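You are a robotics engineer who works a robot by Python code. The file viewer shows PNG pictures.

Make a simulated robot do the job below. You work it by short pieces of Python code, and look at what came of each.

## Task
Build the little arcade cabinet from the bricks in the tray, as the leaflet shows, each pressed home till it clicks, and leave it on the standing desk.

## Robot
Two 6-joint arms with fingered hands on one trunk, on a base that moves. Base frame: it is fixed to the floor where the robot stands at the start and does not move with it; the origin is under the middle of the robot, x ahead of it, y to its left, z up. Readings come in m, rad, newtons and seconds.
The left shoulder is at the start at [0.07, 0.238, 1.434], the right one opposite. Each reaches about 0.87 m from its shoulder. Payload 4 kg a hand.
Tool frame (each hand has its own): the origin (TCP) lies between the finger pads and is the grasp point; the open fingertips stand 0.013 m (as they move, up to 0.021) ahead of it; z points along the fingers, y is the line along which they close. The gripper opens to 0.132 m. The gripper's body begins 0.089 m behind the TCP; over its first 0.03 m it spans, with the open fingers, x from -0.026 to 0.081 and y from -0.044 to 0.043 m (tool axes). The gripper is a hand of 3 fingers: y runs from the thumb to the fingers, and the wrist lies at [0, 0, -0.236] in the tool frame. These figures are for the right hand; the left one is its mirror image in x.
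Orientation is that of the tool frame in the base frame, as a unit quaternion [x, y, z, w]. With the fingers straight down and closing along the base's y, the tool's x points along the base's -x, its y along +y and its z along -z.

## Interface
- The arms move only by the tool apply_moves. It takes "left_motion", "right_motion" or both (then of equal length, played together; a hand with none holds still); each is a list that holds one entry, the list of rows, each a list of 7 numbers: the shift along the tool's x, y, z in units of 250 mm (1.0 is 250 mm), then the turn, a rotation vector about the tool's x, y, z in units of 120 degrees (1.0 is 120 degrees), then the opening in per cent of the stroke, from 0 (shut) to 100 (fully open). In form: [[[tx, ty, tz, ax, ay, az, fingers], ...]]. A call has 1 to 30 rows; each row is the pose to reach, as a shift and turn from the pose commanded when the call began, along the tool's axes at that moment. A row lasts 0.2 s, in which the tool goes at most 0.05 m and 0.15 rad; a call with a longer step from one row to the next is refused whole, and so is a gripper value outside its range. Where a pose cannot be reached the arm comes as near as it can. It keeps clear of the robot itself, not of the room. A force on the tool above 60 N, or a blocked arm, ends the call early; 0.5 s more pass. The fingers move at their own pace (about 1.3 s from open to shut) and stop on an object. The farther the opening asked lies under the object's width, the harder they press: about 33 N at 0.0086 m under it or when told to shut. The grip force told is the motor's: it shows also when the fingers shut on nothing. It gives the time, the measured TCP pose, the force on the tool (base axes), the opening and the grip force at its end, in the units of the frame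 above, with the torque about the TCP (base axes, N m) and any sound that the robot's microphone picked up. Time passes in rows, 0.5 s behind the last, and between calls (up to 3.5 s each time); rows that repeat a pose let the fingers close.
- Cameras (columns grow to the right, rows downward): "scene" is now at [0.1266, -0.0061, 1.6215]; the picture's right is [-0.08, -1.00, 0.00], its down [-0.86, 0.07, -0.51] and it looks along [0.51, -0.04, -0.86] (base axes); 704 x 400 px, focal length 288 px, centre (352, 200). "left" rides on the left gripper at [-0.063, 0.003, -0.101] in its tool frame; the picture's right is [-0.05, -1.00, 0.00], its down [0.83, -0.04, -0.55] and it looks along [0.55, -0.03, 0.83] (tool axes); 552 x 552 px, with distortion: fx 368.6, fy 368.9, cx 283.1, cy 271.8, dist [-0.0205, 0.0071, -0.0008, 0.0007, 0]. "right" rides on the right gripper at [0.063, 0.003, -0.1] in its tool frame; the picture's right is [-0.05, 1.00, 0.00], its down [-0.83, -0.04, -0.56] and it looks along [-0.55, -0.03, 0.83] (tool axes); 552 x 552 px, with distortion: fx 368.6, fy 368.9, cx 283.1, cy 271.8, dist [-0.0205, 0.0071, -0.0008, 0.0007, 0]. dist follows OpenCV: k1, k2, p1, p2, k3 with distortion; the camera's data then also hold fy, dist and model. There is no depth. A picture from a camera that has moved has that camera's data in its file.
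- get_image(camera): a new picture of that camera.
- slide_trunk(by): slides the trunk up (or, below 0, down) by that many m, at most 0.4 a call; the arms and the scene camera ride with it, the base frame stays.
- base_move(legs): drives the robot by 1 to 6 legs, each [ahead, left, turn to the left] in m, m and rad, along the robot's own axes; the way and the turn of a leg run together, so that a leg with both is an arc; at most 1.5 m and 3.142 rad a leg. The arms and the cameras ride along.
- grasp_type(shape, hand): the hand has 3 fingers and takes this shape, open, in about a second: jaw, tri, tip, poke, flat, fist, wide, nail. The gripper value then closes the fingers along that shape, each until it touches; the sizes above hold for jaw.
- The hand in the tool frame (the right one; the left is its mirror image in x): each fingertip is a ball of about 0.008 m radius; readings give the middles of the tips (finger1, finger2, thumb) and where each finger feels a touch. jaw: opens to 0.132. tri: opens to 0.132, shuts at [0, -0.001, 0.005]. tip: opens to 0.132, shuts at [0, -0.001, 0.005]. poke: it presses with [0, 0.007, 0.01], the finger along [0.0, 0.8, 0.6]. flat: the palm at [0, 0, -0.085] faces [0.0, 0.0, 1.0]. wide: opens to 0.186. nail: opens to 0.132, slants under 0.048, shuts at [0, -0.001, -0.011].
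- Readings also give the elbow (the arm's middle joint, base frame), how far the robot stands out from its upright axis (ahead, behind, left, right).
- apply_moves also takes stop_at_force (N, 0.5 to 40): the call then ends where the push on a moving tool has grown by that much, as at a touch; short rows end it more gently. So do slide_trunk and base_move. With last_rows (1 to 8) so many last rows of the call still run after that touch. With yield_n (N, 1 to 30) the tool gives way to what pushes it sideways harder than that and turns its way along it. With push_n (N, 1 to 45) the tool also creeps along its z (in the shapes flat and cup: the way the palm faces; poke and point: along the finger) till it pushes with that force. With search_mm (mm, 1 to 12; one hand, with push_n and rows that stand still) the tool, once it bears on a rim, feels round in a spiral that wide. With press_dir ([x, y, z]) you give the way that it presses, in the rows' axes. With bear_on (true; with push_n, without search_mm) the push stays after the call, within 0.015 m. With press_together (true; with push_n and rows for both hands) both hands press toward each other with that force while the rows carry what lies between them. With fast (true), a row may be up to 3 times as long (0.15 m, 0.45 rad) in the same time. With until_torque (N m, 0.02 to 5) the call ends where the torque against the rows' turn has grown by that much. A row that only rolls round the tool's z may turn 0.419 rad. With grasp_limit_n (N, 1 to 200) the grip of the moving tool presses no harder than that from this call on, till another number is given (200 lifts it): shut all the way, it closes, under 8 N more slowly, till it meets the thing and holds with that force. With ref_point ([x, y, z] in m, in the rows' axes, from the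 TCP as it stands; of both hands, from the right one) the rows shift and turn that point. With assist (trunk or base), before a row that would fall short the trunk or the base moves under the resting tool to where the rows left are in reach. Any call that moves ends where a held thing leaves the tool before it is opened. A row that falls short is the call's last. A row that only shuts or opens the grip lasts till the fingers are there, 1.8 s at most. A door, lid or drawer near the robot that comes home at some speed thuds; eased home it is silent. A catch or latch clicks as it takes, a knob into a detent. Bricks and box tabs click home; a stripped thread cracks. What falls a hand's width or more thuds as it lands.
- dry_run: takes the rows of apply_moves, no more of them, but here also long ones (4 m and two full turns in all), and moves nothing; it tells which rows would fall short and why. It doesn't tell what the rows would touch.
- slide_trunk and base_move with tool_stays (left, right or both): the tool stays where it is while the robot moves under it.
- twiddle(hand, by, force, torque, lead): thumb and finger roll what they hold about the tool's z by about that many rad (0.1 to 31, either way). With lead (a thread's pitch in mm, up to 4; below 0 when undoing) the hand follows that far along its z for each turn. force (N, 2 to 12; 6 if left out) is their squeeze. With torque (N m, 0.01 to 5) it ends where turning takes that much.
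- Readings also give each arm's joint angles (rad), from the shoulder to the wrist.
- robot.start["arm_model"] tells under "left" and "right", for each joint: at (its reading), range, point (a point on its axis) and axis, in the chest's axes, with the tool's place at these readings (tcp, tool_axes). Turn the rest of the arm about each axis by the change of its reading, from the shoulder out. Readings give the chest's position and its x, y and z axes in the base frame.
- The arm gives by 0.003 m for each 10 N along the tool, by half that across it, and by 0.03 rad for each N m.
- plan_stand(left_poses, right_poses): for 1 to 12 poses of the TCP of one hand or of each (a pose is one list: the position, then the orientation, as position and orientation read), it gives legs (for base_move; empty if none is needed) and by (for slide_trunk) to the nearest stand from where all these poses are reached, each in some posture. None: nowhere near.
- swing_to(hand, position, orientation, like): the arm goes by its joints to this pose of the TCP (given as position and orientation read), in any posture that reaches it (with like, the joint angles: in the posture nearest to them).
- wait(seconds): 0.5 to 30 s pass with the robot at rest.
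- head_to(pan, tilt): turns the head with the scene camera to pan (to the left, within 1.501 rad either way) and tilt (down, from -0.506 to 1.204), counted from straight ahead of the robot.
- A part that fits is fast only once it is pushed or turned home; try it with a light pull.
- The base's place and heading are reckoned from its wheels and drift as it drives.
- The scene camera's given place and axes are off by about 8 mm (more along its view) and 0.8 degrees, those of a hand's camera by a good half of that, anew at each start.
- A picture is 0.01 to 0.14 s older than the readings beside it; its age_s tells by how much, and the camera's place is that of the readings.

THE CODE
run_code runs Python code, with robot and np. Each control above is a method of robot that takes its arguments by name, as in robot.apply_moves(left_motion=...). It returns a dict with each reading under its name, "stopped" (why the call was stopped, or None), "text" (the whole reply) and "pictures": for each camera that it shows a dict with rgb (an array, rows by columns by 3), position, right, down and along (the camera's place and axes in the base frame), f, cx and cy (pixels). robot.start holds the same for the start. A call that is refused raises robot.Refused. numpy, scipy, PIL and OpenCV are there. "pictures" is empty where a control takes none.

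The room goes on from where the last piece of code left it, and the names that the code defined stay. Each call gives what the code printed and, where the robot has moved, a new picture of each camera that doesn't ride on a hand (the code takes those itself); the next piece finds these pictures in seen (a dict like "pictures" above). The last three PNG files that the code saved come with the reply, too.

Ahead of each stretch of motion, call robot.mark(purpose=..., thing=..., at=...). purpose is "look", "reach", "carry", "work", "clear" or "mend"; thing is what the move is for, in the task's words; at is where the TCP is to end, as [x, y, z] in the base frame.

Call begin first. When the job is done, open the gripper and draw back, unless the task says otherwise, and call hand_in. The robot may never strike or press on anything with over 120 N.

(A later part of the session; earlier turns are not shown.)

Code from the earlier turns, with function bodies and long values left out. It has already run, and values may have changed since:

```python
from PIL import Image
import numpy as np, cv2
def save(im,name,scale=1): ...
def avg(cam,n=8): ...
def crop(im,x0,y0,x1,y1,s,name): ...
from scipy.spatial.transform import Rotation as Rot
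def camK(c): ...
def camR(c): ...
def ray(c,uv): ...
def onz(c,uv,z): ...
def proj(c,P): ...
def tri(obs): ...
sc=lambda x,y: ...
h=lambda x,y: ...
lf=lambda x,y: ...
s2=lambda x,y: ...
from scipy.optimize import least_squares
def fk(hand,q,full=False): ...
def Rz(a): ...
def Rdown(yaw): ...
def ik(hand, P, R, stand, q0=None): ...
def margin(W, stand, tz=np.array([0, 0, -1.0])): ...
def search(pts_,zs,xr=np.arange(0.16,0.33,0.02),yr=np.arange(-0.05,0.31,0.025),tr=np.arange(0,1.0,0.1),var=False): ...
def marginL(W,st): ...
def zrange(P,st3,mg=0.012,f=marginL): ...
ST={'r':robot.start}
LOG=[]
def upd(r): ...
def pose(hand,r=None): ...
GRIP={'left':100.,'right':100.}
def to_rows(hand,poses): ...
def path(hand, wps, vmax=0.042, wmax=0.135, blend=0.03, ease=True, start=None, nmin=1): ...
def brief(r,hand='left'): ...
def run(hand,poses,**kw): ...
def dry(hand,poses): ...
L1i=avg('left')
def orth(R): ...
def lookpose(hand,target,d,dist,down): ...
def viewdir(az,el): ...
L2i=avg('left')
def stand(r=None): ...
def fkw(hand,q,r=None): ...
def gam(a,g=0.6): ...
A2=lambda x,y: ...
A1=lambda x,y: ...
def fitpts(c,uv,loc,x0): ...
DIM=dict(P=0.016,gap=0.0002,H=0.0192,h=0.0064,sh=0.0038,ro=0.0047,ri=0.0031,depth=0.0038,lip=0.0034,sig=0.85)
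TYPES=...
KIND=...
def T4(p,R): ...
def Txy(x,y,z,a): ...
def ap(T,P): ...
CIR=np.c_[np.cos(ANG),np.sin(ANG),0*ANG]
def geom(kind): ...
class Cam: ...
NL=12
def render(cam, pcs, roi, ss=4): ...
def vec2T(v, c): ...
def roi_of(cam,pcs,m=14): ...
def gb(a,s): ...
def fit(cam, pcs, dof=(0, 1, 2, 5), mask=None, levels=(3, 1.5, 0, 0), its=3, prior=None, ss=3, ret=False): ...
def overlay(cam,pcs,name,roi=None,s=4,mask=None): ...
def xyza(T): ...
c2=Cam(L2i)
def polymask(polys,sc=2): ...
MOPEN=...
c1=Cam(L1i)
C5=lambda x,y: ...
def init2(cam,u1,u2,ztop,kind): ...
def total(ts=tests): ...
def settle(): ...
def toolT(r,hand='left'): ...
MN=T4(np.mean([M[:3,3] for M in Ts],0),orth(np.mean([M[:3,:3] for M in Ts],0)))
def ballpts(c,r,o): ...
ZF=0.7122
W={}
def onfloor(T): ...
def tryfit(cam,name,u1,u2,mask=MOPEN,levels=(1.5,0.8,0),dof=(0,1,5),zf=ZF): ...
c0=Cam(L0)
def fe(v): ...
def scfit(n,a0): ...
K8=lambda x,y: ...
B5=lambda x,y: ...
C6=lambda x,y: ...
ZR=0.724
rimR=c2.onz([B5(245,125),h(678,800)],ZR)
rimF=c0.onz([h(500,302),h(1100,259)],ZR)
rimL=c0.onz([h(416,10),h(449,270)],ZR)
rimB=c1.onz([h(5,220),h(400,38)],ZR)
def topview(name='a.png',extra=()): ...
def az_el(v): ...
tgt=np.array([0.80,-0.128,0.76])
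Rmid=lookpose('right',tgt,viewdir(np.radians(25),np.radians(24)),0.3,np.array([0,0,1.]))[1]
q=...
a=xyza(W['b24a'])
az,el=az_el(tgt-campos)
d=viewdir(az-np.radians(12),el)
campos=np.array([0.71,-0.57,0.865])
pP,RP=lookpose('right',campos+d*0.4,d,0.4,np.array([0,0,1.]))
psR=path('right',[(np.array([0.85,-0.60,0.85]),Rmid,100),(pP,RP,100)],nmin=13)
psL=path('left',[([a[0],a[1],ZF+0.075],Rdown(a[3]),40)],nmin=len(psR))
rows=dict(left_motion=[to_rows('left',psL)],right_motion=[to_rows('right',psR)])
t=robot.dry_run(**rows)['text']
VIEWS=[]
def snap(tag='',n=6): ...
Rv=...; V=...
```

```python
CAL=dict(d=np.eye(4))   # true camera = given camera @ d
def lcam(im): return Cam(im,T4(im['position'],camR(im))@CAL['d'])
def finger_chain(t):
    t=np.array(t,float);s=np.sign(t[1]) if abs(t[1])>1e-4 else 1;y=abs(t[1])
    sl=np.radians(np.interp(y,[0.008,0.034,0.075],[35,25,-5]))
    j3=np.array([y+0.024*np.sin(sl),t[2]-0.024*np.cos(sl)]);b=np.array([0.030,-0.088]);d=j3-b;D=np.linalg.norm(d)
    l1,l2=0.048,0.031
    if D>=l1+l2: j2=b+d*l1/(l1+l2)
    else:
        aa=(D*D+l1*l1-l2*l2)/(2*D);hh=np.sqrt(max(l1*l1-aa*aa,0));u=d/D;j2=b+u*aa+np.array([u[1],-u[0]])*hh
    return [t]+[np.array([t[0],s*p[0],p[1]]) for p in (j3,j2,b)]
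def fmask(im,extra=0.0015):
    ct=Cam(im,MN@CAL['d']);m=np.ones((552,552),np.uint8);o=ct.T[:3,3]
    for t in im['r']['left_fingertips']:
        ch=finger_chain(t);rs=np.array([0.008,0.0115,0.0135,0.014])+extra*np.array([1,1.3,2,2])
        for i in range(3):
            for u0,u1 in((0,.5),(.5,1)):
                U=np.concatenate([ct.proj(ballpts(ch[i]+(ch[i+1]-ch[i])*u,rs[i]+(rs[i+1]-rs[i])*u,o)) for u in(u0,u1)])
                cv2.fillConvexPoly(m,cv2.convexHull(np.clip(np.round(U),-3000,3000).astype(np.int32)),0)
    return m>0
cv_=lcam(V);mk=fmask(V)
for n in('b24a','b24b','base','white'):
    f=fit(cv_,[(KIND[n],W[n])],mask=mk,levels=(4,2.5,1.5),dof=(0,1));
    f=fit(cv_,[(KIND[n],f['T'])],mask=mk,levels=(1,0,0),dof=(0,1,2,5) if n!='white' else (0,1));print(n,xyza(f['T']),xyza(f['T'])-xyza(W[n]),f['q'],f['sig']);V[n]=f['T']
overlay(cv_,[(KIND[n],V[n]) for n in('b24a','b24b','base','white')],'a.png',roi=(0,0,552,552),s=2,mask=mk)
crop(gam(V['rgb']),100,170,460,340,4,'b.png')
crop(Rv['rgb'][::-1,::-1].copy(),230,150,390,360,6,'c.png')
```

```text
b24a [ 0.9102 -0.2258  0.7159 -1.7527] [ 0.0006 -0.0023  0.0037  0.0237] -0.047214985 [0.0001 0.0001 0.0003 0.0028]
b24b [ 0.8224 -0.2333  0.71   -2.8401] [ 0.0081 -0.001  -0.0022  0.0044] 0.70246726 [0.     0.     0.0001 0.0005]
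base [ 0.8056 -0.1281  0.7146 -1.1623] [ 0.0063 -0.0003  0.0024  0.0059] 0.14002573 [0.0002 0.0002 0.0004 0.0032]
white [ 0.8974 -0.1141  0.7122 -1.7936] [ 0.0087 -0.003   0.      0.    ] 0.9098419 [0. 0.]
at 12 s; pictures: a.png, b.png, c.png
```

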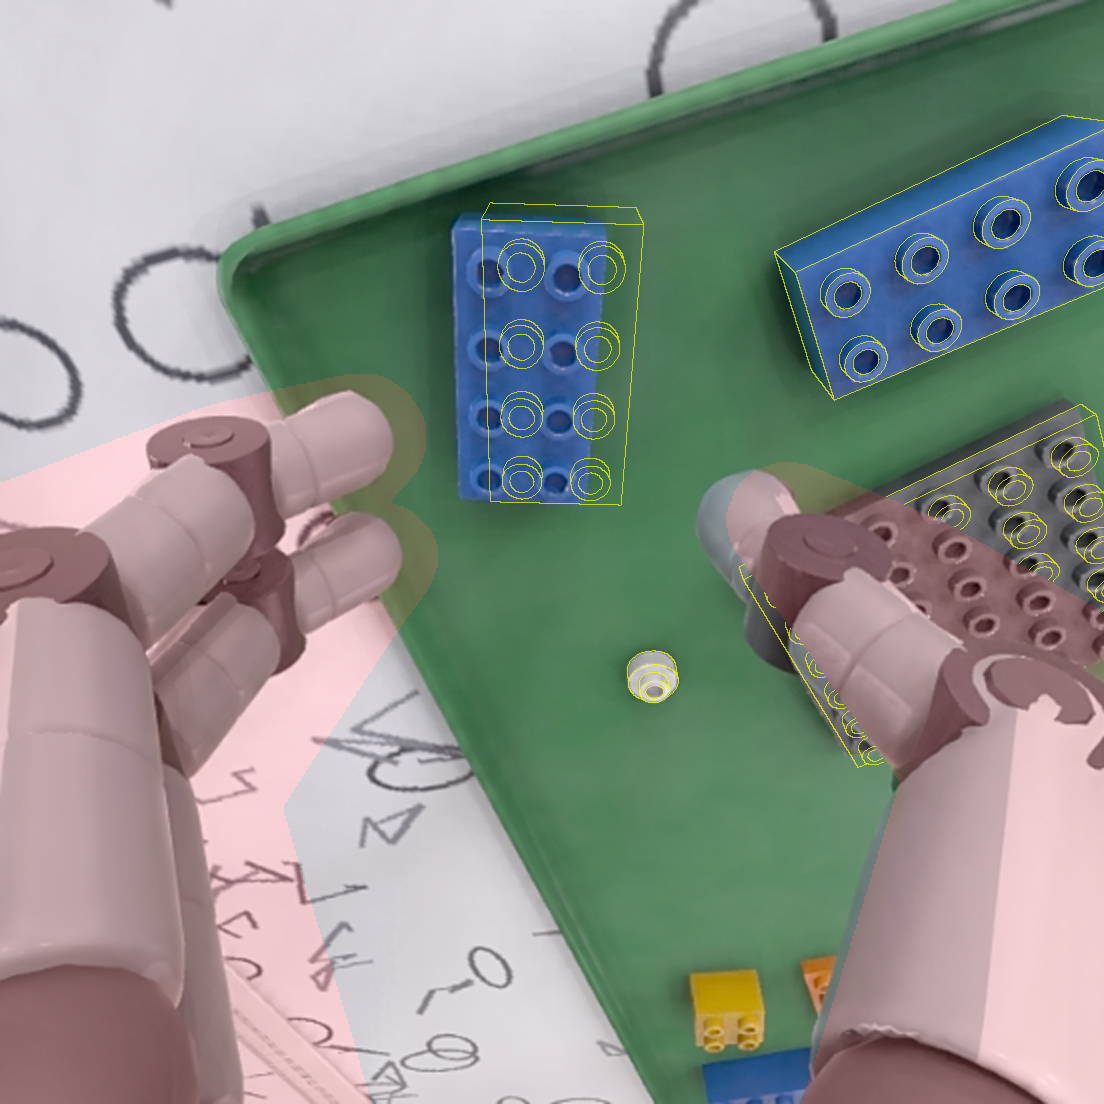

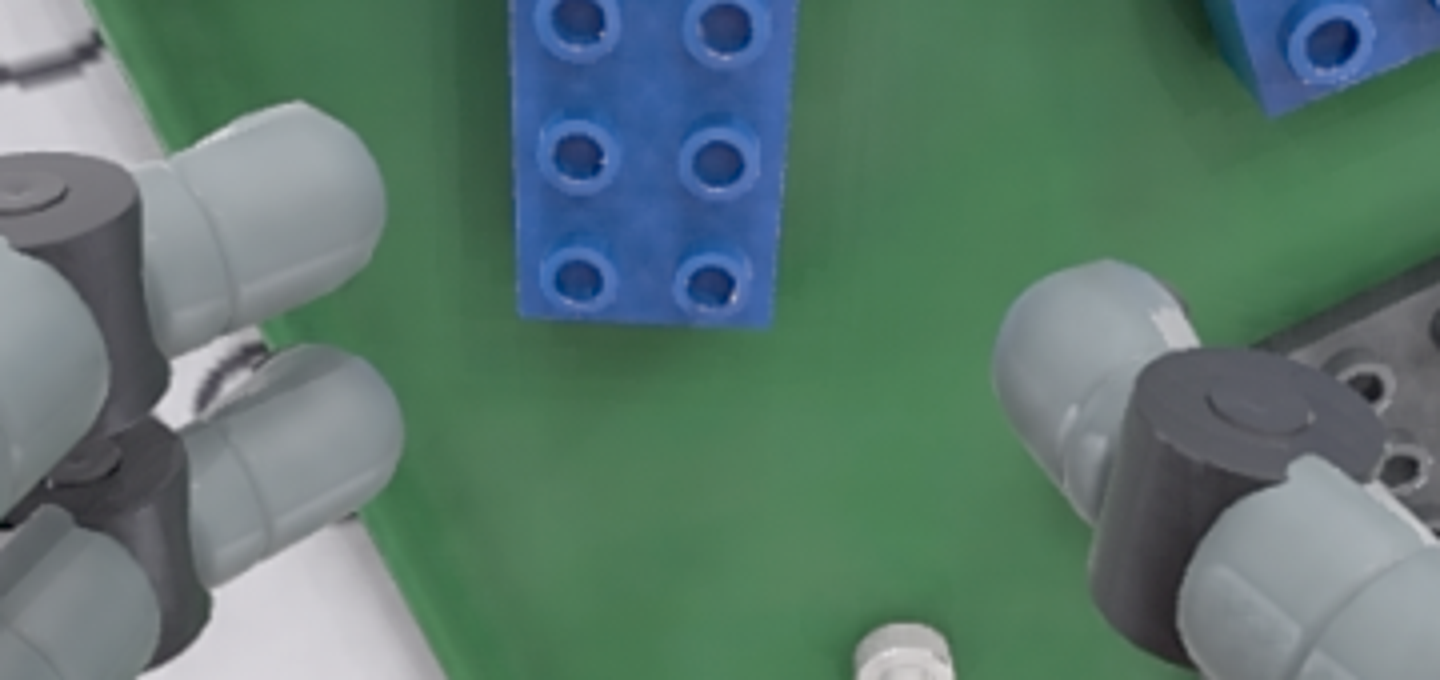

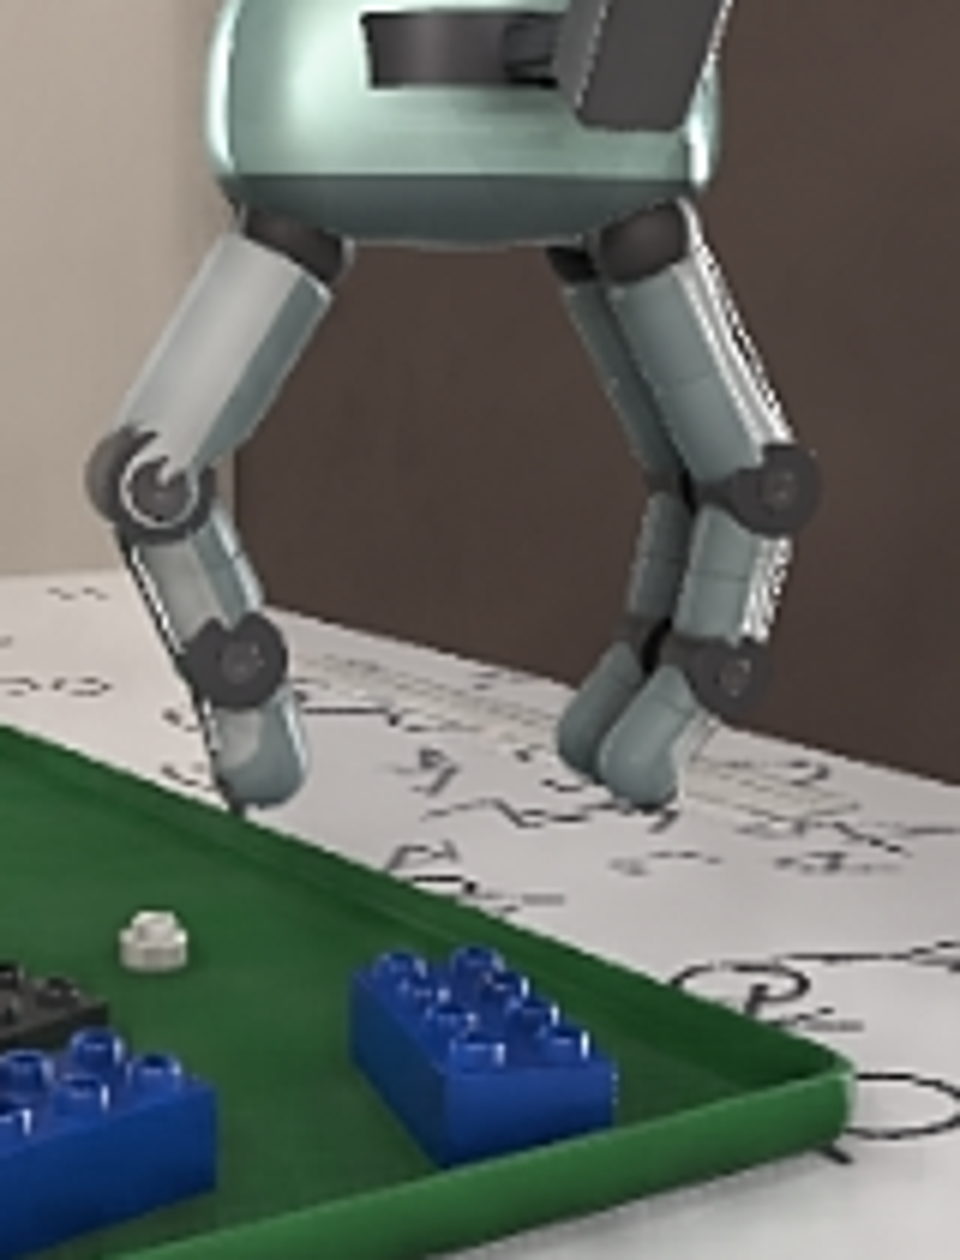

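```python
def coarse(cam,pcs,mask=None,rad=25):
    roi=roi_of(cam,pcs,8);x0,y0,x1,y1=roi;sz=(x1-x0,y1-y0)
    lab=render(cam,pcs,roi,2)[::2,::2].copy()
    f=(lab.astype(int)-1)%NL;lab[(lab>0)&(f==9)]-=1;lab[(lab>0)&(f==7)]-=3
    ring=cv2.dilate((lab>0).astype(np.uint8),np.ones((13,13),np.uint8))>0
    I=np.sqrt(cam.rgb.astype(np.float32)/255);ok=np.ones(I.shape[:2],np.float32) if mask is None else mask.astype(np.float32)
    I=I-I.mean((0,1));I=np.concatenate([I,2*(I[...,:1]-I[...,1:2]),2*(I[...,2:]-I[...,1:2])],2)
    pad=lambda a:np.pad(a,((rad,rad),(rad,rad)))[y0:y1+2*rad,x0:x1+2*rad].astype(np.float32)
    O=pad(ok);Ch=[pad(I[...,k]*ok) for k in range(5)];Q=pad((I**2).sum(2)*ok)
    cc=lambda a,m:cv2.matchTemplate(a,m.astype(np.float32),cv2.TM_CCORR)
    ex=0
    for i in np.unique(lab):
        m=(lab==i)&ring
        if m.sum()<4: continue
        n=cc(O,m);ex=ex+sum(cc(c,m)**2 for c in Ch)/np.maximum(n,1)*(n>0.5)
    n=np.maximum(cc(O,ring),1);m0=sum(cc(c,ring)**2 for c in Ch)/n
    R2=(ex-m0)/np.maximum(cc(Q,ring)-m0,1e-6)*(n>0.6*n[rad,rad])
    j,i=np.unravel_index(np.argmax(R2),R2.shape)
    k,T=max(pcs,key=lambda p:p[1][2,3]);c=ap(T,[0,0,DIM[TYPES[k][2]]]);u=cam.proj(c)[0]
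    d=cam.onz(u+[i-rad,j-rad],c[2])-c
    return T4(d,np.eye(3)),float(R2[j,i])
def locate(cam,pcs,mask=None,rad=20,dof=(0,1,2,5),prior=None,levels=(1.2,0,0)):
    D=np.eye(4)
    if rad: D,_=coarse(cam,pcs,mask,rad)
    f=fit(cam,[(k,D@T) for k,T in pcs],dof=dof,mask=mask,levels=levels,prior=prior);f['D']=f['D']@D;return f
OBS=[]   # (image, name, pose as seen with the camera as given, information matrix)
def addobs(im,n,T0,mask,rad=20):
    c=lcam(im);f=locate(c,[(KIND[n],T0)],mask,rad);f=fit(c,[(KIND[n],f['T'])],dof=range(6),mask=mask,levels=(0,0),prior=[1,1,1,.02,.02,1])
    OBS.append(dict(G=T4(im['position'],camR(im)),im=id(im),n=n,Tc=np.linalg.inv(c.T)@f['T'],A=f['A'],R=c.T[:3,:3].copy(),q=f['q']))
    print(n,xyza(f['T']),f['T'][:2,2],round(float(f['q']),2));return f['T']
mk2=mk&np.roll(mk,-18,1)
for n in('b24a','b24b'): addobs(V,n,Txy(*(xyza(W[n])+[.008,-.001,-.002,0])),mk2)
addobs(V,'base',Txy(*(xyza(W['base'])+[.008,-.001,-.002,0])),mk2,8)
for im in(L1i,L2i):
    for n in('b24a','b24b','base','lb22','kp24','k24'): addobs(im,n,W[n],MOPEN,4)
```

```text
b24a [ 0.9181 -0.2246  0.7114 -1.7807] [-0.0137 -0.0017] 0.7
b24b [ 0.8227 -0.233   0.7103 -2.8464] [-0.0073 -0.0203] 0.72
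base [ 0.8074 -0.1283  0.7104 -1.167 ] [-0.0017 -0.0178] 0.79
b24a [ 0.9107 -0.2248  0.7193 -1.7713] [-0.01    0.0242] 0.64
b24b [ 0.8161 -0.2316  0.7164 -2.8503] [-0.0117 -0.0285] 0.73
base [ 0.7993 -0.1268  0.7123 -1.1663] [ 0.002  -0.0068] 0.68
lb22 [ 0.6994 -0.1295  0.7123 -1.8466] [ 0.0043 -0.0302] 0.88
kp24 [ 0.6784 -0.0662  0.7124  2.8755] [ 0.0008 -0.0122] 0.79
k24 [ 0.6263 -0.1692  0.7061 -2.0382] [ 0.0167 -0.0103] 0.82
b24a [ 0.9096 -0.2237  0.7126 -1.7771] [-0.0031 -0.0006] 0.72
b24b [ 0.8139 -0.2317  0.7116 -2.8453] [ 0.0072 -0.0183] 0.77
base [ 0.7994 -0.1279  0.7123 -1.1678] [ 0.0016 -0.0037] 0.79
lb22 [ 0.698  -0.1297  0.7111 -1.8362] [ 0.0112 -0.0098] 0.86
kp24 [ 0.676  -0.0647  0.7099  2.8754] [ 0.0101 -0.0093] 0.85
k24 [ 0.6286 -0.1709  0.7104 -2.0469] [ 0.0118 -0.0106] 0.78
at 12 s; pictures: none, as the robot has not moved
```

```python
TIPOBS=[(V['r']['left_fingertips'][i],(100+u/4-.5,170+v/4-.5)) for i,(u,v) in enumerate([(295,200),(320,430),(1090,362)])]
def calibrate(tipw=1/2.5,verbose=True,zf=None):
    names=sorted({o['n'] for o in OBS});imgs=sorted({o['im'] for o in OBS})
    P0={n:xyza([o['G']@CAL['d']@o['Tc'] for o in OBS if o['n']==n][-1]) for n in names}
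    Ls=[np.linalg.cholesky(np.linalg.inv(np.linalg.inv(o['A'])*4+np.diag([.0001,.0001,.0001+0.002*o['Tc'][2,3],.001,.001,.001])**2)).T for o in OBS]
    def f(x):
        d=T4(x[:3],Rot.from_rotvec(x[3:6]).as_matrix());z=x[6];r=[x[:3]/0.005,x[3:6]/0.008];k=7+3*len(names)
        for o,L in zip(OBS,Ls):
            i=names.index(o['n']);j=imgs.index(o['im']);e=x[k+6*j:k+6*j+6]
            Tm=vec2T(e,o['G'][:3,3])@o['G']@d@o['Tc'];p=x[7+3*i:10+3*i];Tp=Txy(p[0],p[1],z,p[2]);top=[0,0,DIM[TYPES[KIND[o['n'].split('#')[0]]][2]]]
            r.append(L@np.r_[ap(Tm,top)-ap(Tp,top),Rot.from_matrix(Tm[:3,:3]@Tp[:3,:3].T).as_rotvec()])
        r.append((x[k:].reshape(-1,6)/np.array([.0006]*3+[.0012]*3)).ravel())
        ct=Cam(V,MN@d);r.append((ct.proj([t for t,u in TIPOBS])-[u for t,u in TIPOBS]).ravel()*tipw)
        if zf is not None: r.append([(z-zf)/0.0005])
        return np.concatenate(r)
    x0=np.r_[CAL['d'][:3,3],Rot.from_matrix(CAL['d'][:3,:3]).as_rotvec(),ZF,np.concatenate([P0[n][[0,1,3]] for n in names]),np.zeros(6*len(imgs))]
    s=least_squares(f,x0,x_scale=0.001,loss='soft_l1',f_scale=2);x=s.x;cov=np.linalg.inv(s.jac.T@s.jac)
    d=T4(x[:3],Rot.from_rotvec(x[3:6]).as_matrix())
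    if verbose:
        print('mount',(MN@d)[:3,3],'rot',x[3:6],'floor',x[6],'sig',np.sqrt(np.diag(cov))[:7],'rms',np.sqrt(np.mean(s.fun**2)))
        print('tips px',(Cam(V,MN@d).proj([t for t,u in TIPOBS])-[u for t,u in TIPOBS]).ravel())
    return d,x[6],{n:Txy(x[7+3*i],x[8+3*i],x[6],x[9+3*i]) for i,n in enumerate(names)}
d,z,Wc=calibrate(1e-4);d,z,Wc=calibrate()
for n in Wc: print(n,xyza(Wc[n]),xyza(Wc[n])-xyza(W[n]))
```

```text
mount [-0.0671  0.0023 -0.1007] rot [0.0043 0.0032 0.0041] floor 0.710499727862799 sig [0.0007 0.003  0.0043 0.0015 0.0047 0.0069 0.0052] rms 1.3554975383505032
tips px [-0.1517 10.2902  3.2648 11.5759  8.9206  9.5914]
mount [-0.0671  0.0015 -0.1069] rot [ 0.0043  0.0067 -0.002 ] floor 0.7167313419631652 sig [0.0006 0.0006 0.0013 0.0015 0.004  0.0057 0.0013] rms 1.371080220606441
tips px [0.8635 0.7837 3.3612 0.8169 1.4544 0.344 ]
b24a [ 0.9126 -0.229   0.7167 -1.773 ] [ 0.0031 -0.0055  0.0045  0.0034]
b24b [ 0.8174 -0.2382  0.7167 -2.8394] [ 0.003  -0.0059  0.0045  0.0052]
base [ 0.8017 -0.1337  0.7167 -1.1614] [ 0.0023 -0.0059  0.0045  0.0069]
k24 [ 0.6313 -0.178   0.7167 -2.0389] [ 0.0003 -0.0058  0.0045  0.0017]
kp24 [ 0.6791 -0.0723  0.7167  2.879 ] [ 0.0006 -0.0053  0.0045  0.0089]
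lb22 [ 0.7012 -0.1368  0.7167 -1.8337] [ 0.0017 -0.0061  0.0045  0.0031]
at 12 s; pictures: none, as the robot has not moved
```

```python
CAL['d']=d;shift=np.mean([Wc[n][:3,3]-W[n][:3,3] for n in Wc],0);ZF=z
for n in W:
    if n in Wc: W[n]=Wc[n]
    else: W[n]=T4(shift,np.eye(3))@W[n]
cr=Cam(Rv);grp=[(KIND[n],W[n]) for n in('base','b24a','b24b','lb22','white')]
Tg=cr.T.copy()
# image-plane search first: slide the camera sideways
best=None
D,_=coarse(cr,grp,None,15);print(D[:3,3],_)
u0=cr.proj(W['base'][:3,3])[0];u1=cr.proj((D@W['base'])[:3,3])[0];dist=np.linalg.norm(W['base'][:3,3]-cr.T[:3,3])
cr.T[:3,3]-=cr.T[:3,:2]@(u1-u0)*dist/368
f=fit(cr,grp,dof=range(6),levels=(1.5,1,0,0),prior=[.006,.006,.006,.008,.008,.008]);print(f['tot'],f['q'],f['sig'])
cr.T=np.linalg.inv(f['D'])@cr.T;print(cr.T[:3,3]-Tg[:3,3],Rot.from_matrix(cr.T[:3,:3]@Tg[:3,:3].T).as_rotvec())
roi=(150,190,420,320);a=overlay(cr,grp,None,roi=roi,s=5)
TT=toolT(V['r'])
for t in V['r']['left_fingertips']:
    U=(cr.proj(ballpts(ap(TT,t),0.008,cr.T[:3,3]))-roi[:2]+.5)*5-.5;cv2.polylines(a,[np.round(U).astype(np.int32)],True,(255,0,0),1)
Image.fromarray(a[::-1,::-1]).save('a.png')
```

```text
[-0.0065 -0.018   0.    ] 0.7706778049468994
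[ 0.0015  0.0054 -0.0005 -0.0015 -0.0015  0.0019] 0.47465545 [0.0001 0.0001 0.0001 0.0008 0.0008 0.0009]
[ 0.0009 -0.0051  0.0066] [ 0.0015  0.0015 -0.0019]
at 12 s; pictures: a.png
```

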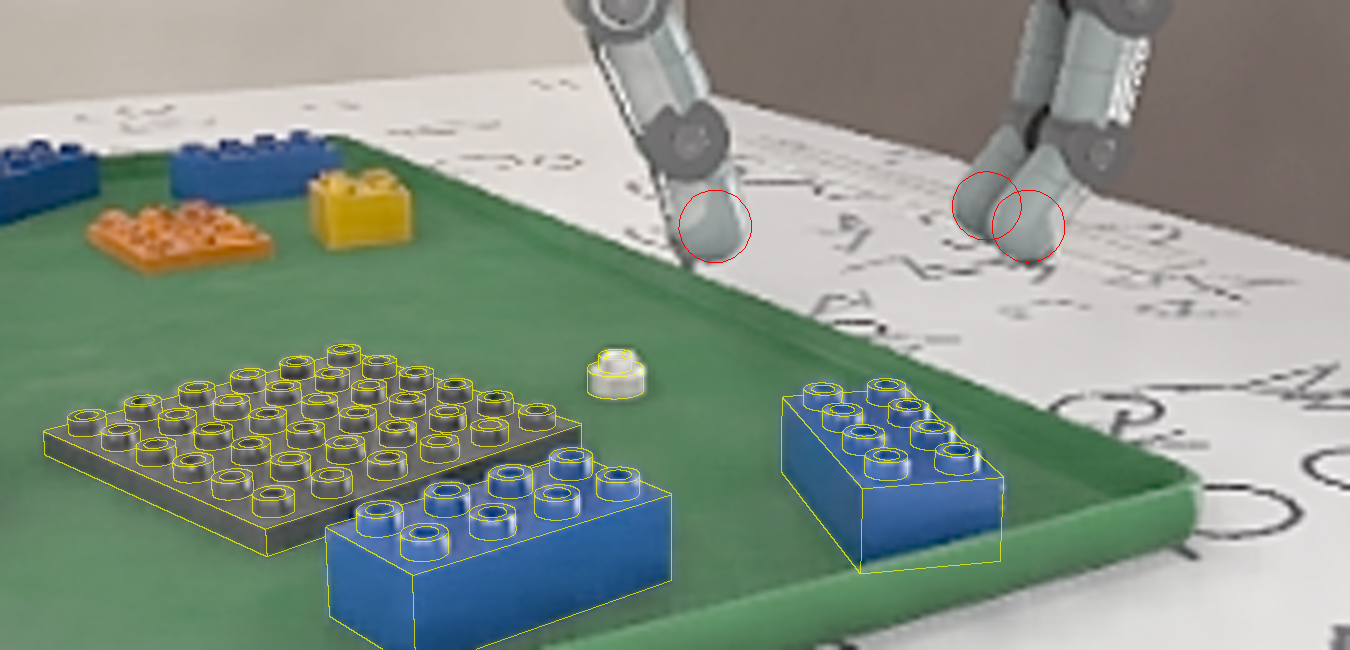

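```python
P_=0.016;Hb=0.0192;Hp=0.0064
def G_(X,Y,z,a=0): return Txy(X*P_,Y*P_,z,a)
z1=Hp;z2=z1+Hb;z3=z2+Hb;z4=z3+Hb;z5=z4+Hp;z6=z5+Hb;z7=z6+Hb;z8=z7+Hp
GOAL=dict(base=G_(0,0,0),b24a=G_(0,1,z1),b24b=G_(0,-1,z1),b24d=G_(1,0,z2,np.pi/2),b24e=G_(-1,0,z2,np.pi/2),
 y22=G_(0,-1,z3),b24c=G_(0,1,z3),b12a=G_(-1.5,-1,z3,np.pi/2),b12b=G_(1.5,-1,z3,np.pi/2),kp24=G_(0,1,z4),op34=G_(0,-1.5,z4),
 yel=G_(-1.5,-1.5,z5),white=G_(1.5,-1.5,z5),red=G_(0.5,-2.5,z5),k24=G_(0,1,z5),k12a=G_(1.5,1,z6,np.pi/2),k12b=G_(-1.5,1,z6,np.pi/2),lb22=G_(0,1,z6),
 bp34=G_(0,0.5,z7),r14=G_(0,-0.5,z8),b14=G_(0,1,z8))
BUILT=['base'];MODEL={'T':W['base'].copy()}
def modelpcs(names=None): return [(KIND[n],MODEL['T']@GOAL[n]) for n in (names or BUILT)]
def snap(tag='',n=6):
    im=avg('left',n);im['r']=dict(ST['r']);im['tag']=tag;VIEWS.append(im)
    T=T4(im['position'],camR(im))@np.linalg.inv(MN);im['tool']=T
    r=dict(ST['r']);r['left_position']=list(T[:3,3]);r['left_orientation']=list(Rot.from_matrix(T[:3,:3]).as_quat());ST['r']=r
    return im
def yaw_of(R): return np.arctan2(-R[1,0],-R[0,0])
def wrap(a): return (a+np.pi)%(2*np.pi)-np.pi
def pct(w): return w/0.132*100
V=snap('b24a pre');print(V['tool'][:3,3],V['r']['left_position'])
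f=locate(lcam(V),[('b24',W['b24a'])],fmask(V),8);print(xyza(f['T']),xyza(W['b24a']),f['q'])
a=xyza(f['T'])
pg=np.array([a[0],a[1],a[2]+0.019]);Rg=Rdown(a[3])
ps=path('left',[(pg+[0,0,0.025],Rg,37),(pg,Rg,34)],blend=0.015,vmax=0.03)
ps+=[(pg,Rg,pct(0.032-0.009))]*2
robot.mark(purpose='reach',thing='blue 2x4 brick (step 2)',at=[float(x) for x in pg])
r=run('left',ps);print(r['left_fingertips'])
V=snap('b24a gripped');save(V,'a.png',2)
def side(name='b.png',c=None,half=(90,70),s=6):
    global Rv
    Rv=avg('right',6);cr=Cam(Rv);u=cr.proj(pose('left')[0] if c is None else c)[0]
    x0=int(np.clip(u[0]-half[0],0,552-2*half[0]));y0=int(np.clip(u[1]-half[1],0,552-2*half[1]))
    a=gam(Rv['rgb'][y0:y0+2*half[1],x0:x0+2*half[0]],0.75)[::-1,::-1].copy();save(a,name,s)
side()
```

```text
[ 0.9073 -0.2213  0.789 ] [0.9095, -0.2229, 0.7896]
[ 0.9126 -0.228   0.7173 -1.7748] [ 0.9126 -0.229   0.7167 -1.773 ] 0.69620407
t 15.0 stop None p [ 0.9134 -0.2292  0.7351] q [ 0.775  0.632  0.001 -0.002] F [-0.2, 0.0, -0.4] w 0.0227 gf 0.1 chest z 1.2748
   > left_mean force: [-0.07, -0.37, 0.21]
   > right_mean force: [0.31, 0.22, -0.31]
   > left joints allow a turn about the tool's z of: [2.967, -2.793]
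[[-0.0119, 0.0184, 0.0046], [0.0122, 0.0191, 0.0056], [-0.0004, -0.0202, 0.0043]]
at 15 s; pictures: scene, a.png, b.png
```

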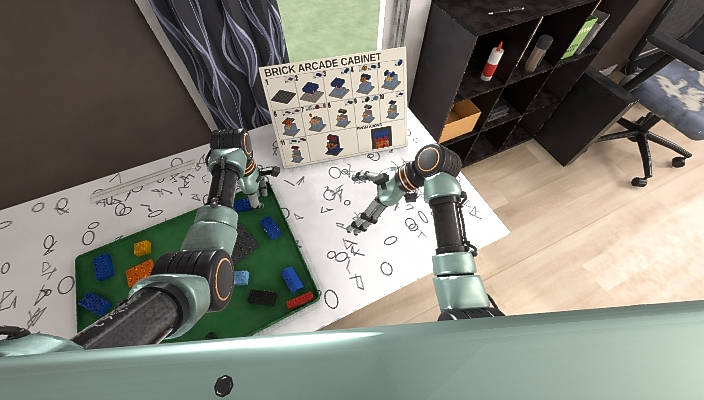

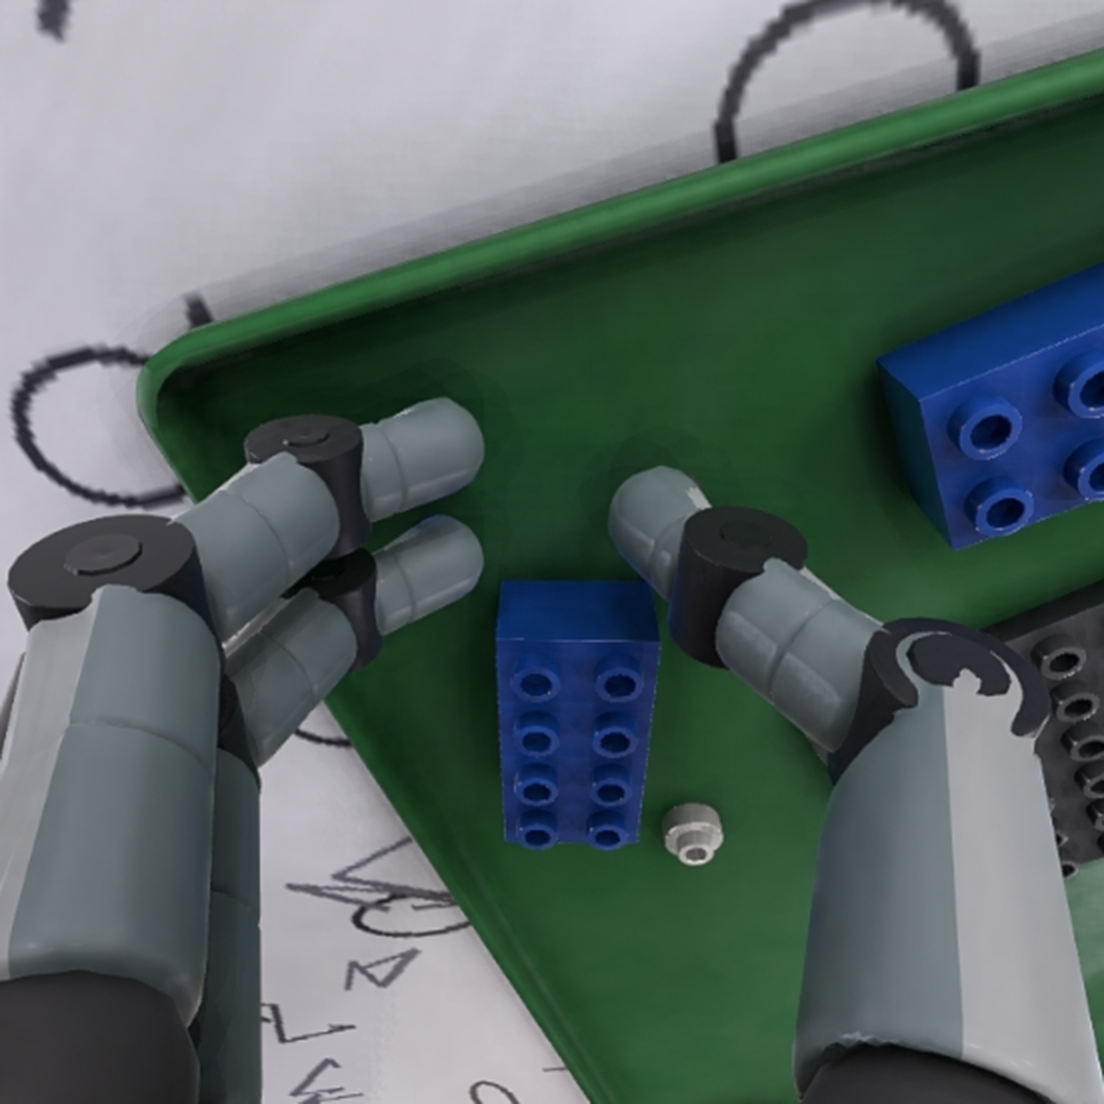

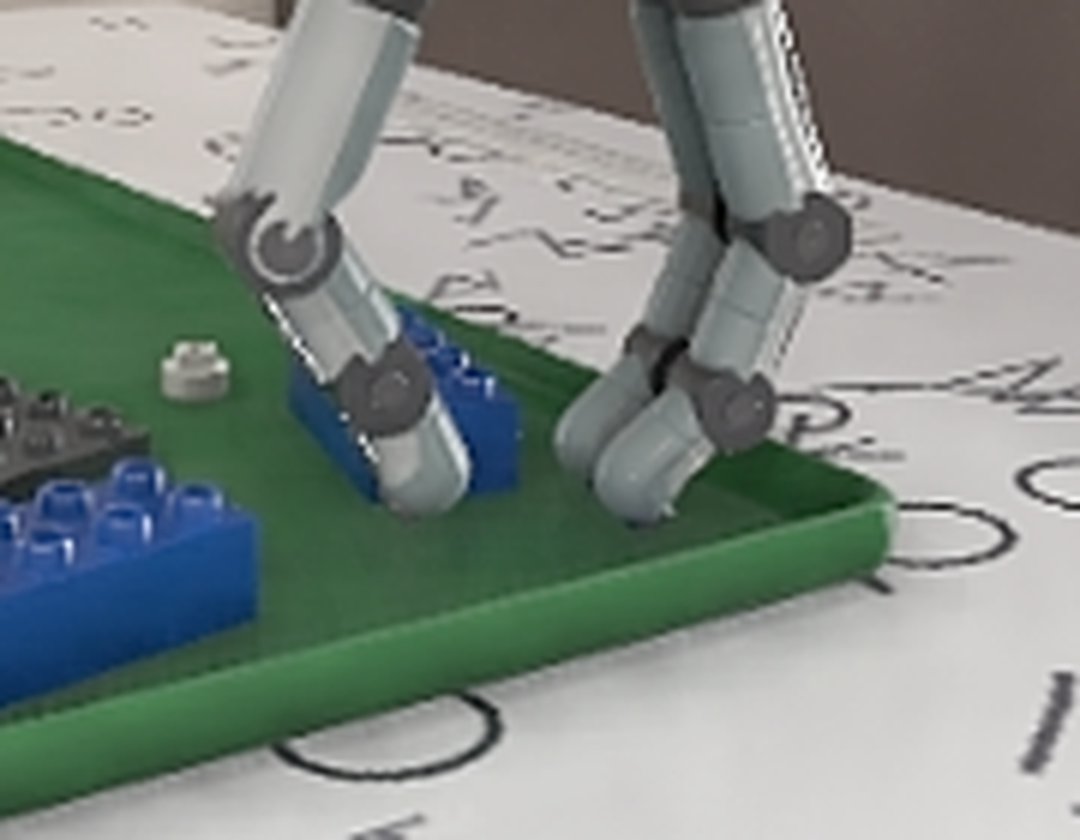

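```python
print(LOG[-1])
c=lcam(V);mk=fmask(V)
T=init2(c,h(578,682),h(571,835),ZF+Hb+.004,'b24')
f=locate(c,[('b24',T)],mk,8);print(xyza(f['T']),xyza(W['b24a']),f['q']);Tn=f['T']
print('in tool',(np.linalg.inv(V['tool'])@Tn)[:3,3],V['tool'][:3,3])
for n in('b24b','white'):
    f=locate(c,[(KIND[n],W[n])],mk,12,dof=(0,1));print(n,xyza(f['T'])-xyza(W[n]),f['q'])
overlay(c,[('b24',Tn),('b24',W['b24b']),('rp',W['white']),('p66',W['base'])],'a.png',roi=(0,0,552,552),s=2,mask=mk);
```

```text
time: 15.0
left_position: [0.9134, -0.2292, 0.7351]
left_orientation: [0.775, 0.632, 0.001, -0.002]
left_ft_force: [-0.2, 0.0, -0.4]
left_mean force: [-0.07, -0.37, 0.21]
left_wrist_torque: [0.0, -0.01, 0.01]
left_gripper_width: 0.0227
left_grasp_force: 0.1
left_shape: jaw
left_fingertips: [[-0.0119, 0.0184, 0.0046], [0.0122, 0.0191, 0.0056], [-0.0004, -0.0202, 0.0043]]
left_joint angles: [0.52, -0.002, 0.0, 1.028, -0.003, -1.548, 0.07]
left_elbow: [0.6076, -0.1443, 1.0106]
right_position: [0.7541, -0.4676, 0.8372]
right_orientation: [-0.529, 0.764, 0.193, 0.315]
right_ft_force: [0.3, 0.1, 0.2]
right_mean force: [0.31, 0.22, -0.31]
right_wrist_torque: [0.01, 0.01, -0.03]
right_gripper_width: 0.1317
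right_grasp_force: 0.1
right_shape: jaw
right_fingertips: [[0.0113, 0.0734, 0.0052], [-0.0117, 0.0741, 0.0043], [-0.0002, -0.0747, 0.0042]]
right_joint angles: [0.133, -0.138, 0.0, 1.681, 0.609, -1.658, -2.941]
right_elbow: [0.3856, -0.5318, 0.9608]
left joints allow a turn about the tool's z of: [2.967, -2.793]
trunk travel left (down, up): [-0.72, 0.22]
robot x, y, heading: [0.3021, -0.3043, -0.272]
stands out: [0.632, 0.255, 0.293, 0.299]
chest position: [0.3029, -0.3062, 1.2748]
chest axes: [[0.9635, -0.2678, -0.0026], [0.2678, 0.9635, -0.0002], [0.0025, -0.0005, 1.0]]
head pan, tilt: [-0.08, 1.033]
[ 0.9164 -0.1703  0.7174  1.4066] [ 0.9126 -0.229   0.7167 -1.773 ] 0.6804854
in tool [ 0.0567 -0.0077  0.0188] [ 0.9125 -0.2274  0.7361]
b24b [-0.0001  0.0023  0.      0.    ] 0.60232675
white [0.0009 0.0022 0.     0.    ] 0.8278334
at 15 s; pictures: a.png
```

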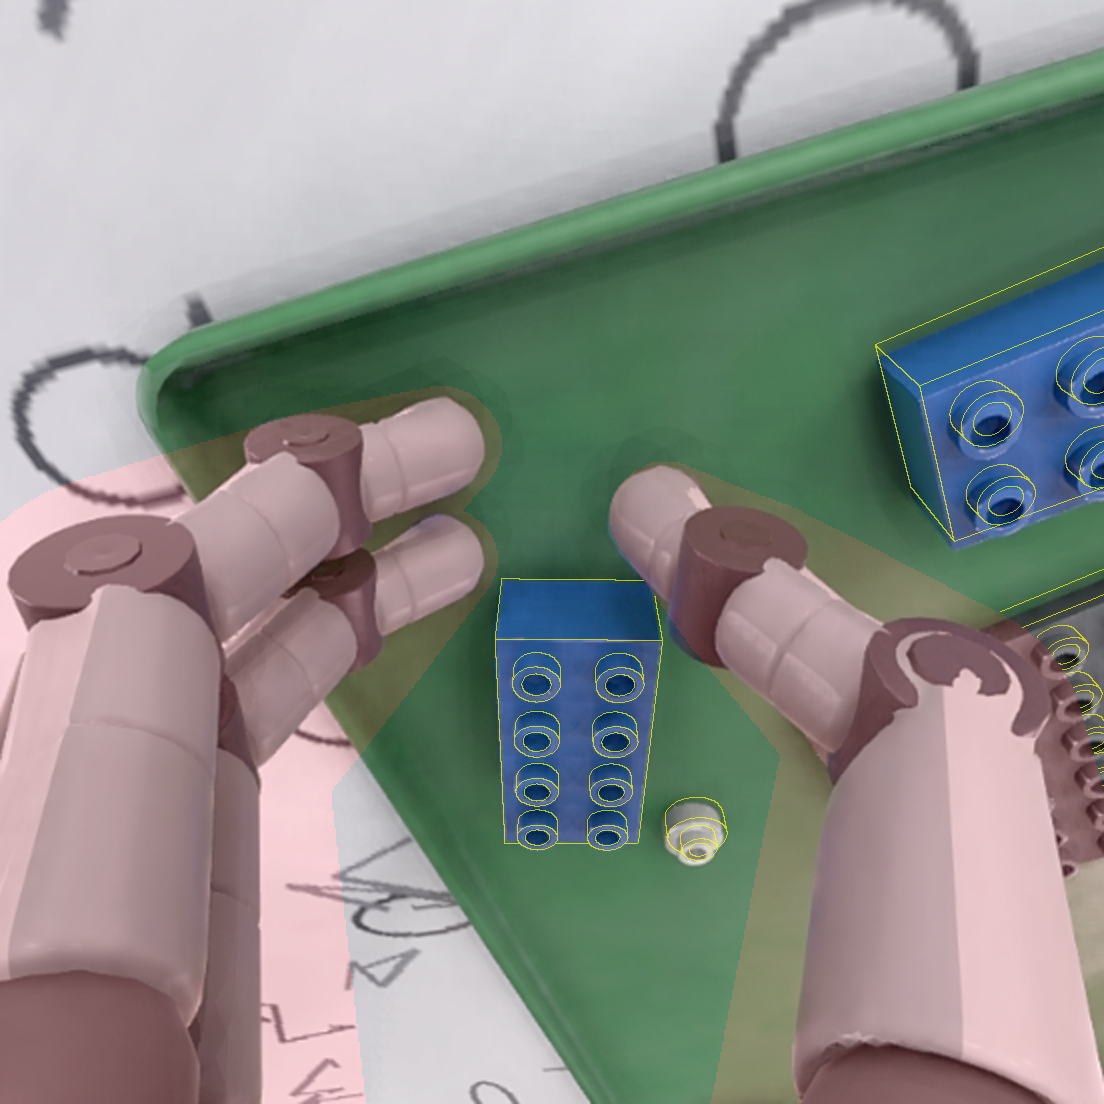

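```python
a=xyza(Tn);a[3]-=np.pi;W['b24a']=Txy(*a)
p0,R0_=pose('left');pg=np.array([a[0],a[1],a[2]+0.019]);Rg=Rdown(a[3])
p1=p0+R0_@np.array([-0.001,-0.009,-0.002])
ps=path('left',[(p1,Rg,pct(0.046))],nmin=2)
ps+=path('left',[(pg,Rg,pct(0.046))],start=(p1,Rg),vmax=0.025)
ps=[(p,R,pct(0.046)) for p,R,g in ps]
robot.mark(purpose='mend',thing='blue 2x4 brick (step 2)',at=[float(x) for x in pg])
r=run('left',ps)
V=snap('b24a around');c=lcam(V);mk=fmask(V)
f=locate(c,[('b24',W['b24a'])],mk,12);H=np.linalg.inv(V['tool'])@f['T'];print(H[:3,3],xyza(f['T']),f['q'])
overlay(c,[('b24',f['T'])],'a.png',roi=(100,100,452,400),s=3,mask=mk);side()
```

```text
t 16.7 stop None p [ 0.9174 -0.1717  0.7347] q [0.763 0.647 0.001 0.001] F [-0.1, -0.2, -0.1] w 0.0455 gf 0.1 chest z 1.2748
   > left joints allow a turn about the tool's z of: [2.967, -2.967]
[-0.0003 -0.0001  0.0198] [ 0.9167 -0.1709  0.7166 -1.7348] 0.67645013
at 17 s; pictures: scene, a.png, b.png
```

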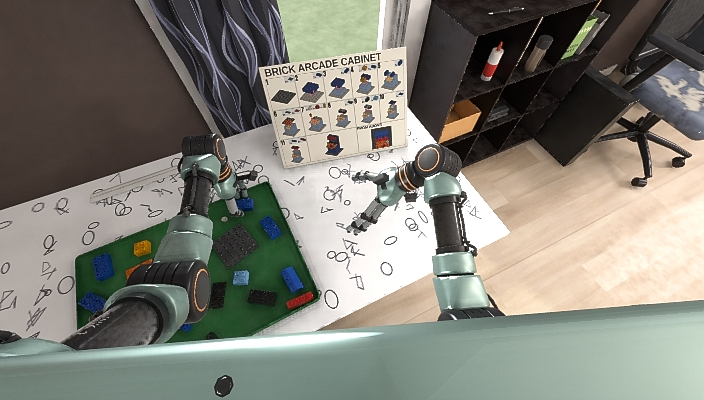

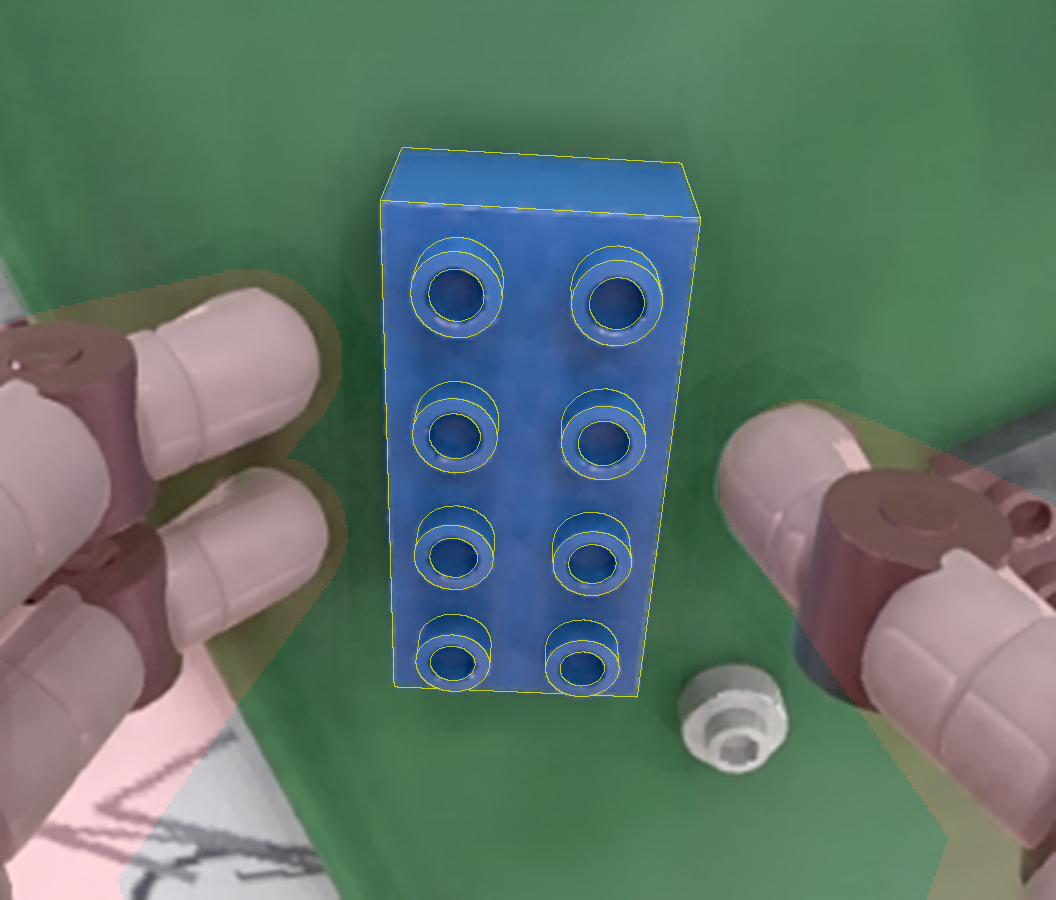

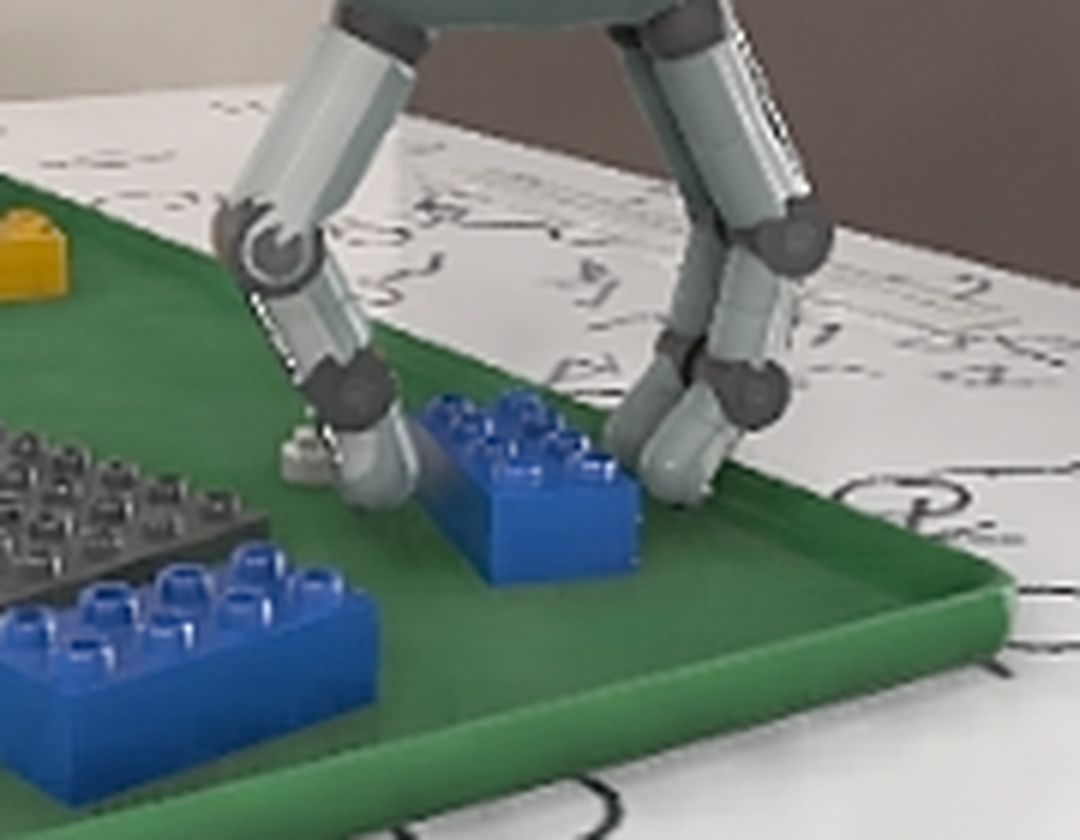

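```python
p0,R0_=pose('left')
robot.mark(purpose='reach',thing='blue 2x4 brick (step 2)',at=[float(x) for x in p0])
r=run('left',[(p0,R0_,0)],grasp_limit_n=20);print(r['text'])
V=snap('b24a held');c=lcam(V);mk=fmask(V)
f=locate(c,[('b24',W['b24a'])],mk,12,dof=range(6),prior=[1,1,1,.03,.03,1]);H=np.linalg.inv(V['tool'])@f['T'];print(H,xyza(f['T']),f['q'],f['sig'])
overlay(c,[('b24',f['T'])],'a.png',roi=(100,100,452,400),s=3,mask=mk);side()
```

```text
t 18.0 stop None p [ 0.9192 -0.1731  0.7422] q [0.763 0.647 0.004 0.005] F [1.4, -1.1, 9.1] w 0.0187 gf 0.0 chest z 1.2743
   > left_mean force: [-0.21, 0.36, 2.8]
   > right_mean force: [0.23, -0.04, 0.06]
   > left joints allow a turn about the tool's z of: [2.967, -2.967]
time: 18.0
left_position: [0.9192, -0.1731, 0.7422]
left_orientation: [0.763, 0.647, 0.004, 0.005]
left_ft_force: [1.4, -1.1, 9.1]
left_mean force: [-0.21, 0.36, 2.8]
left_wrist_torque: [0.06, 0.08, 0.0]
left_gripper_width: 0.0187
left_grasp_force: 0.0
left_shape: jaw
left_fingertips: [[-0.0119, 0.0195, 0.0059], [0.0117, 0.0184, 0.0066], [-0.0007, -0.0213, 0.0057]]
left_joint angles: [0.476, 0.115, 0.0, 1.105, 0.099, -1.571, 0.056]
left_elbow: [0.6062, -0.1075, 1.008]
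right_position: [0.7522, -0.4673, 0.837]
right_orientation: [-0.529, 0.764, 0.193, 0.315]
right_ft_force: [0.7, 0.1, 0.0]
right_mean force: [0.23, -0.04, 0.06]
right_wrist_torque: [0.0, 0.01, 0.02]
right_gripper_width: 0.1317
right_grasp_force: 0.0
right_shape: jaw
right_fingertips: [[0.0113, 0.0734, 0.0052], [-0.0117, 0.0741, 0.0043], [-0.0002, -0.0747, 0.0042]]
right_joint angles: [0.133, -0.138, 0.0, 1.679, 0.609, -1.656, -2.941]
right_elbow: [0.385, -0.5314, 0.9625]
left joints allow a turn about the tool's z of: [2.967, -2.967]
trunk travel left (down, up): [-0.72, 0.22]
robot x, y, heading: [0.3021, -0.3043, -0.272]
stands out: [0.621, 0.255, 0.333, 0.3]
chest position: [0.3, -0.3072, 1.2743]
chest axes: [[0.9635, -0.2678, -0.0012], [0.2678, 0.9635, 0.0003], [0.0011, -0.0006, 1.0]]
head pan, tilt: [-0.08, 1.033]
[[-1.     -0.0001 -0.0074  0.0003]
 [-0.0002  0.9999  0.0109 -0.0002]
 [ 0.0074  0.0109 -0.9999  0.0258]
 [ 0.      0.      0.      1.    ]] [ 0.9174 -0.1709  0.7177 -1.7357] 0.6364554 [0.     0.     0.     0.001  0.0019 0.0007]
at 18 s; pictures: scene, a.png, b.png
```

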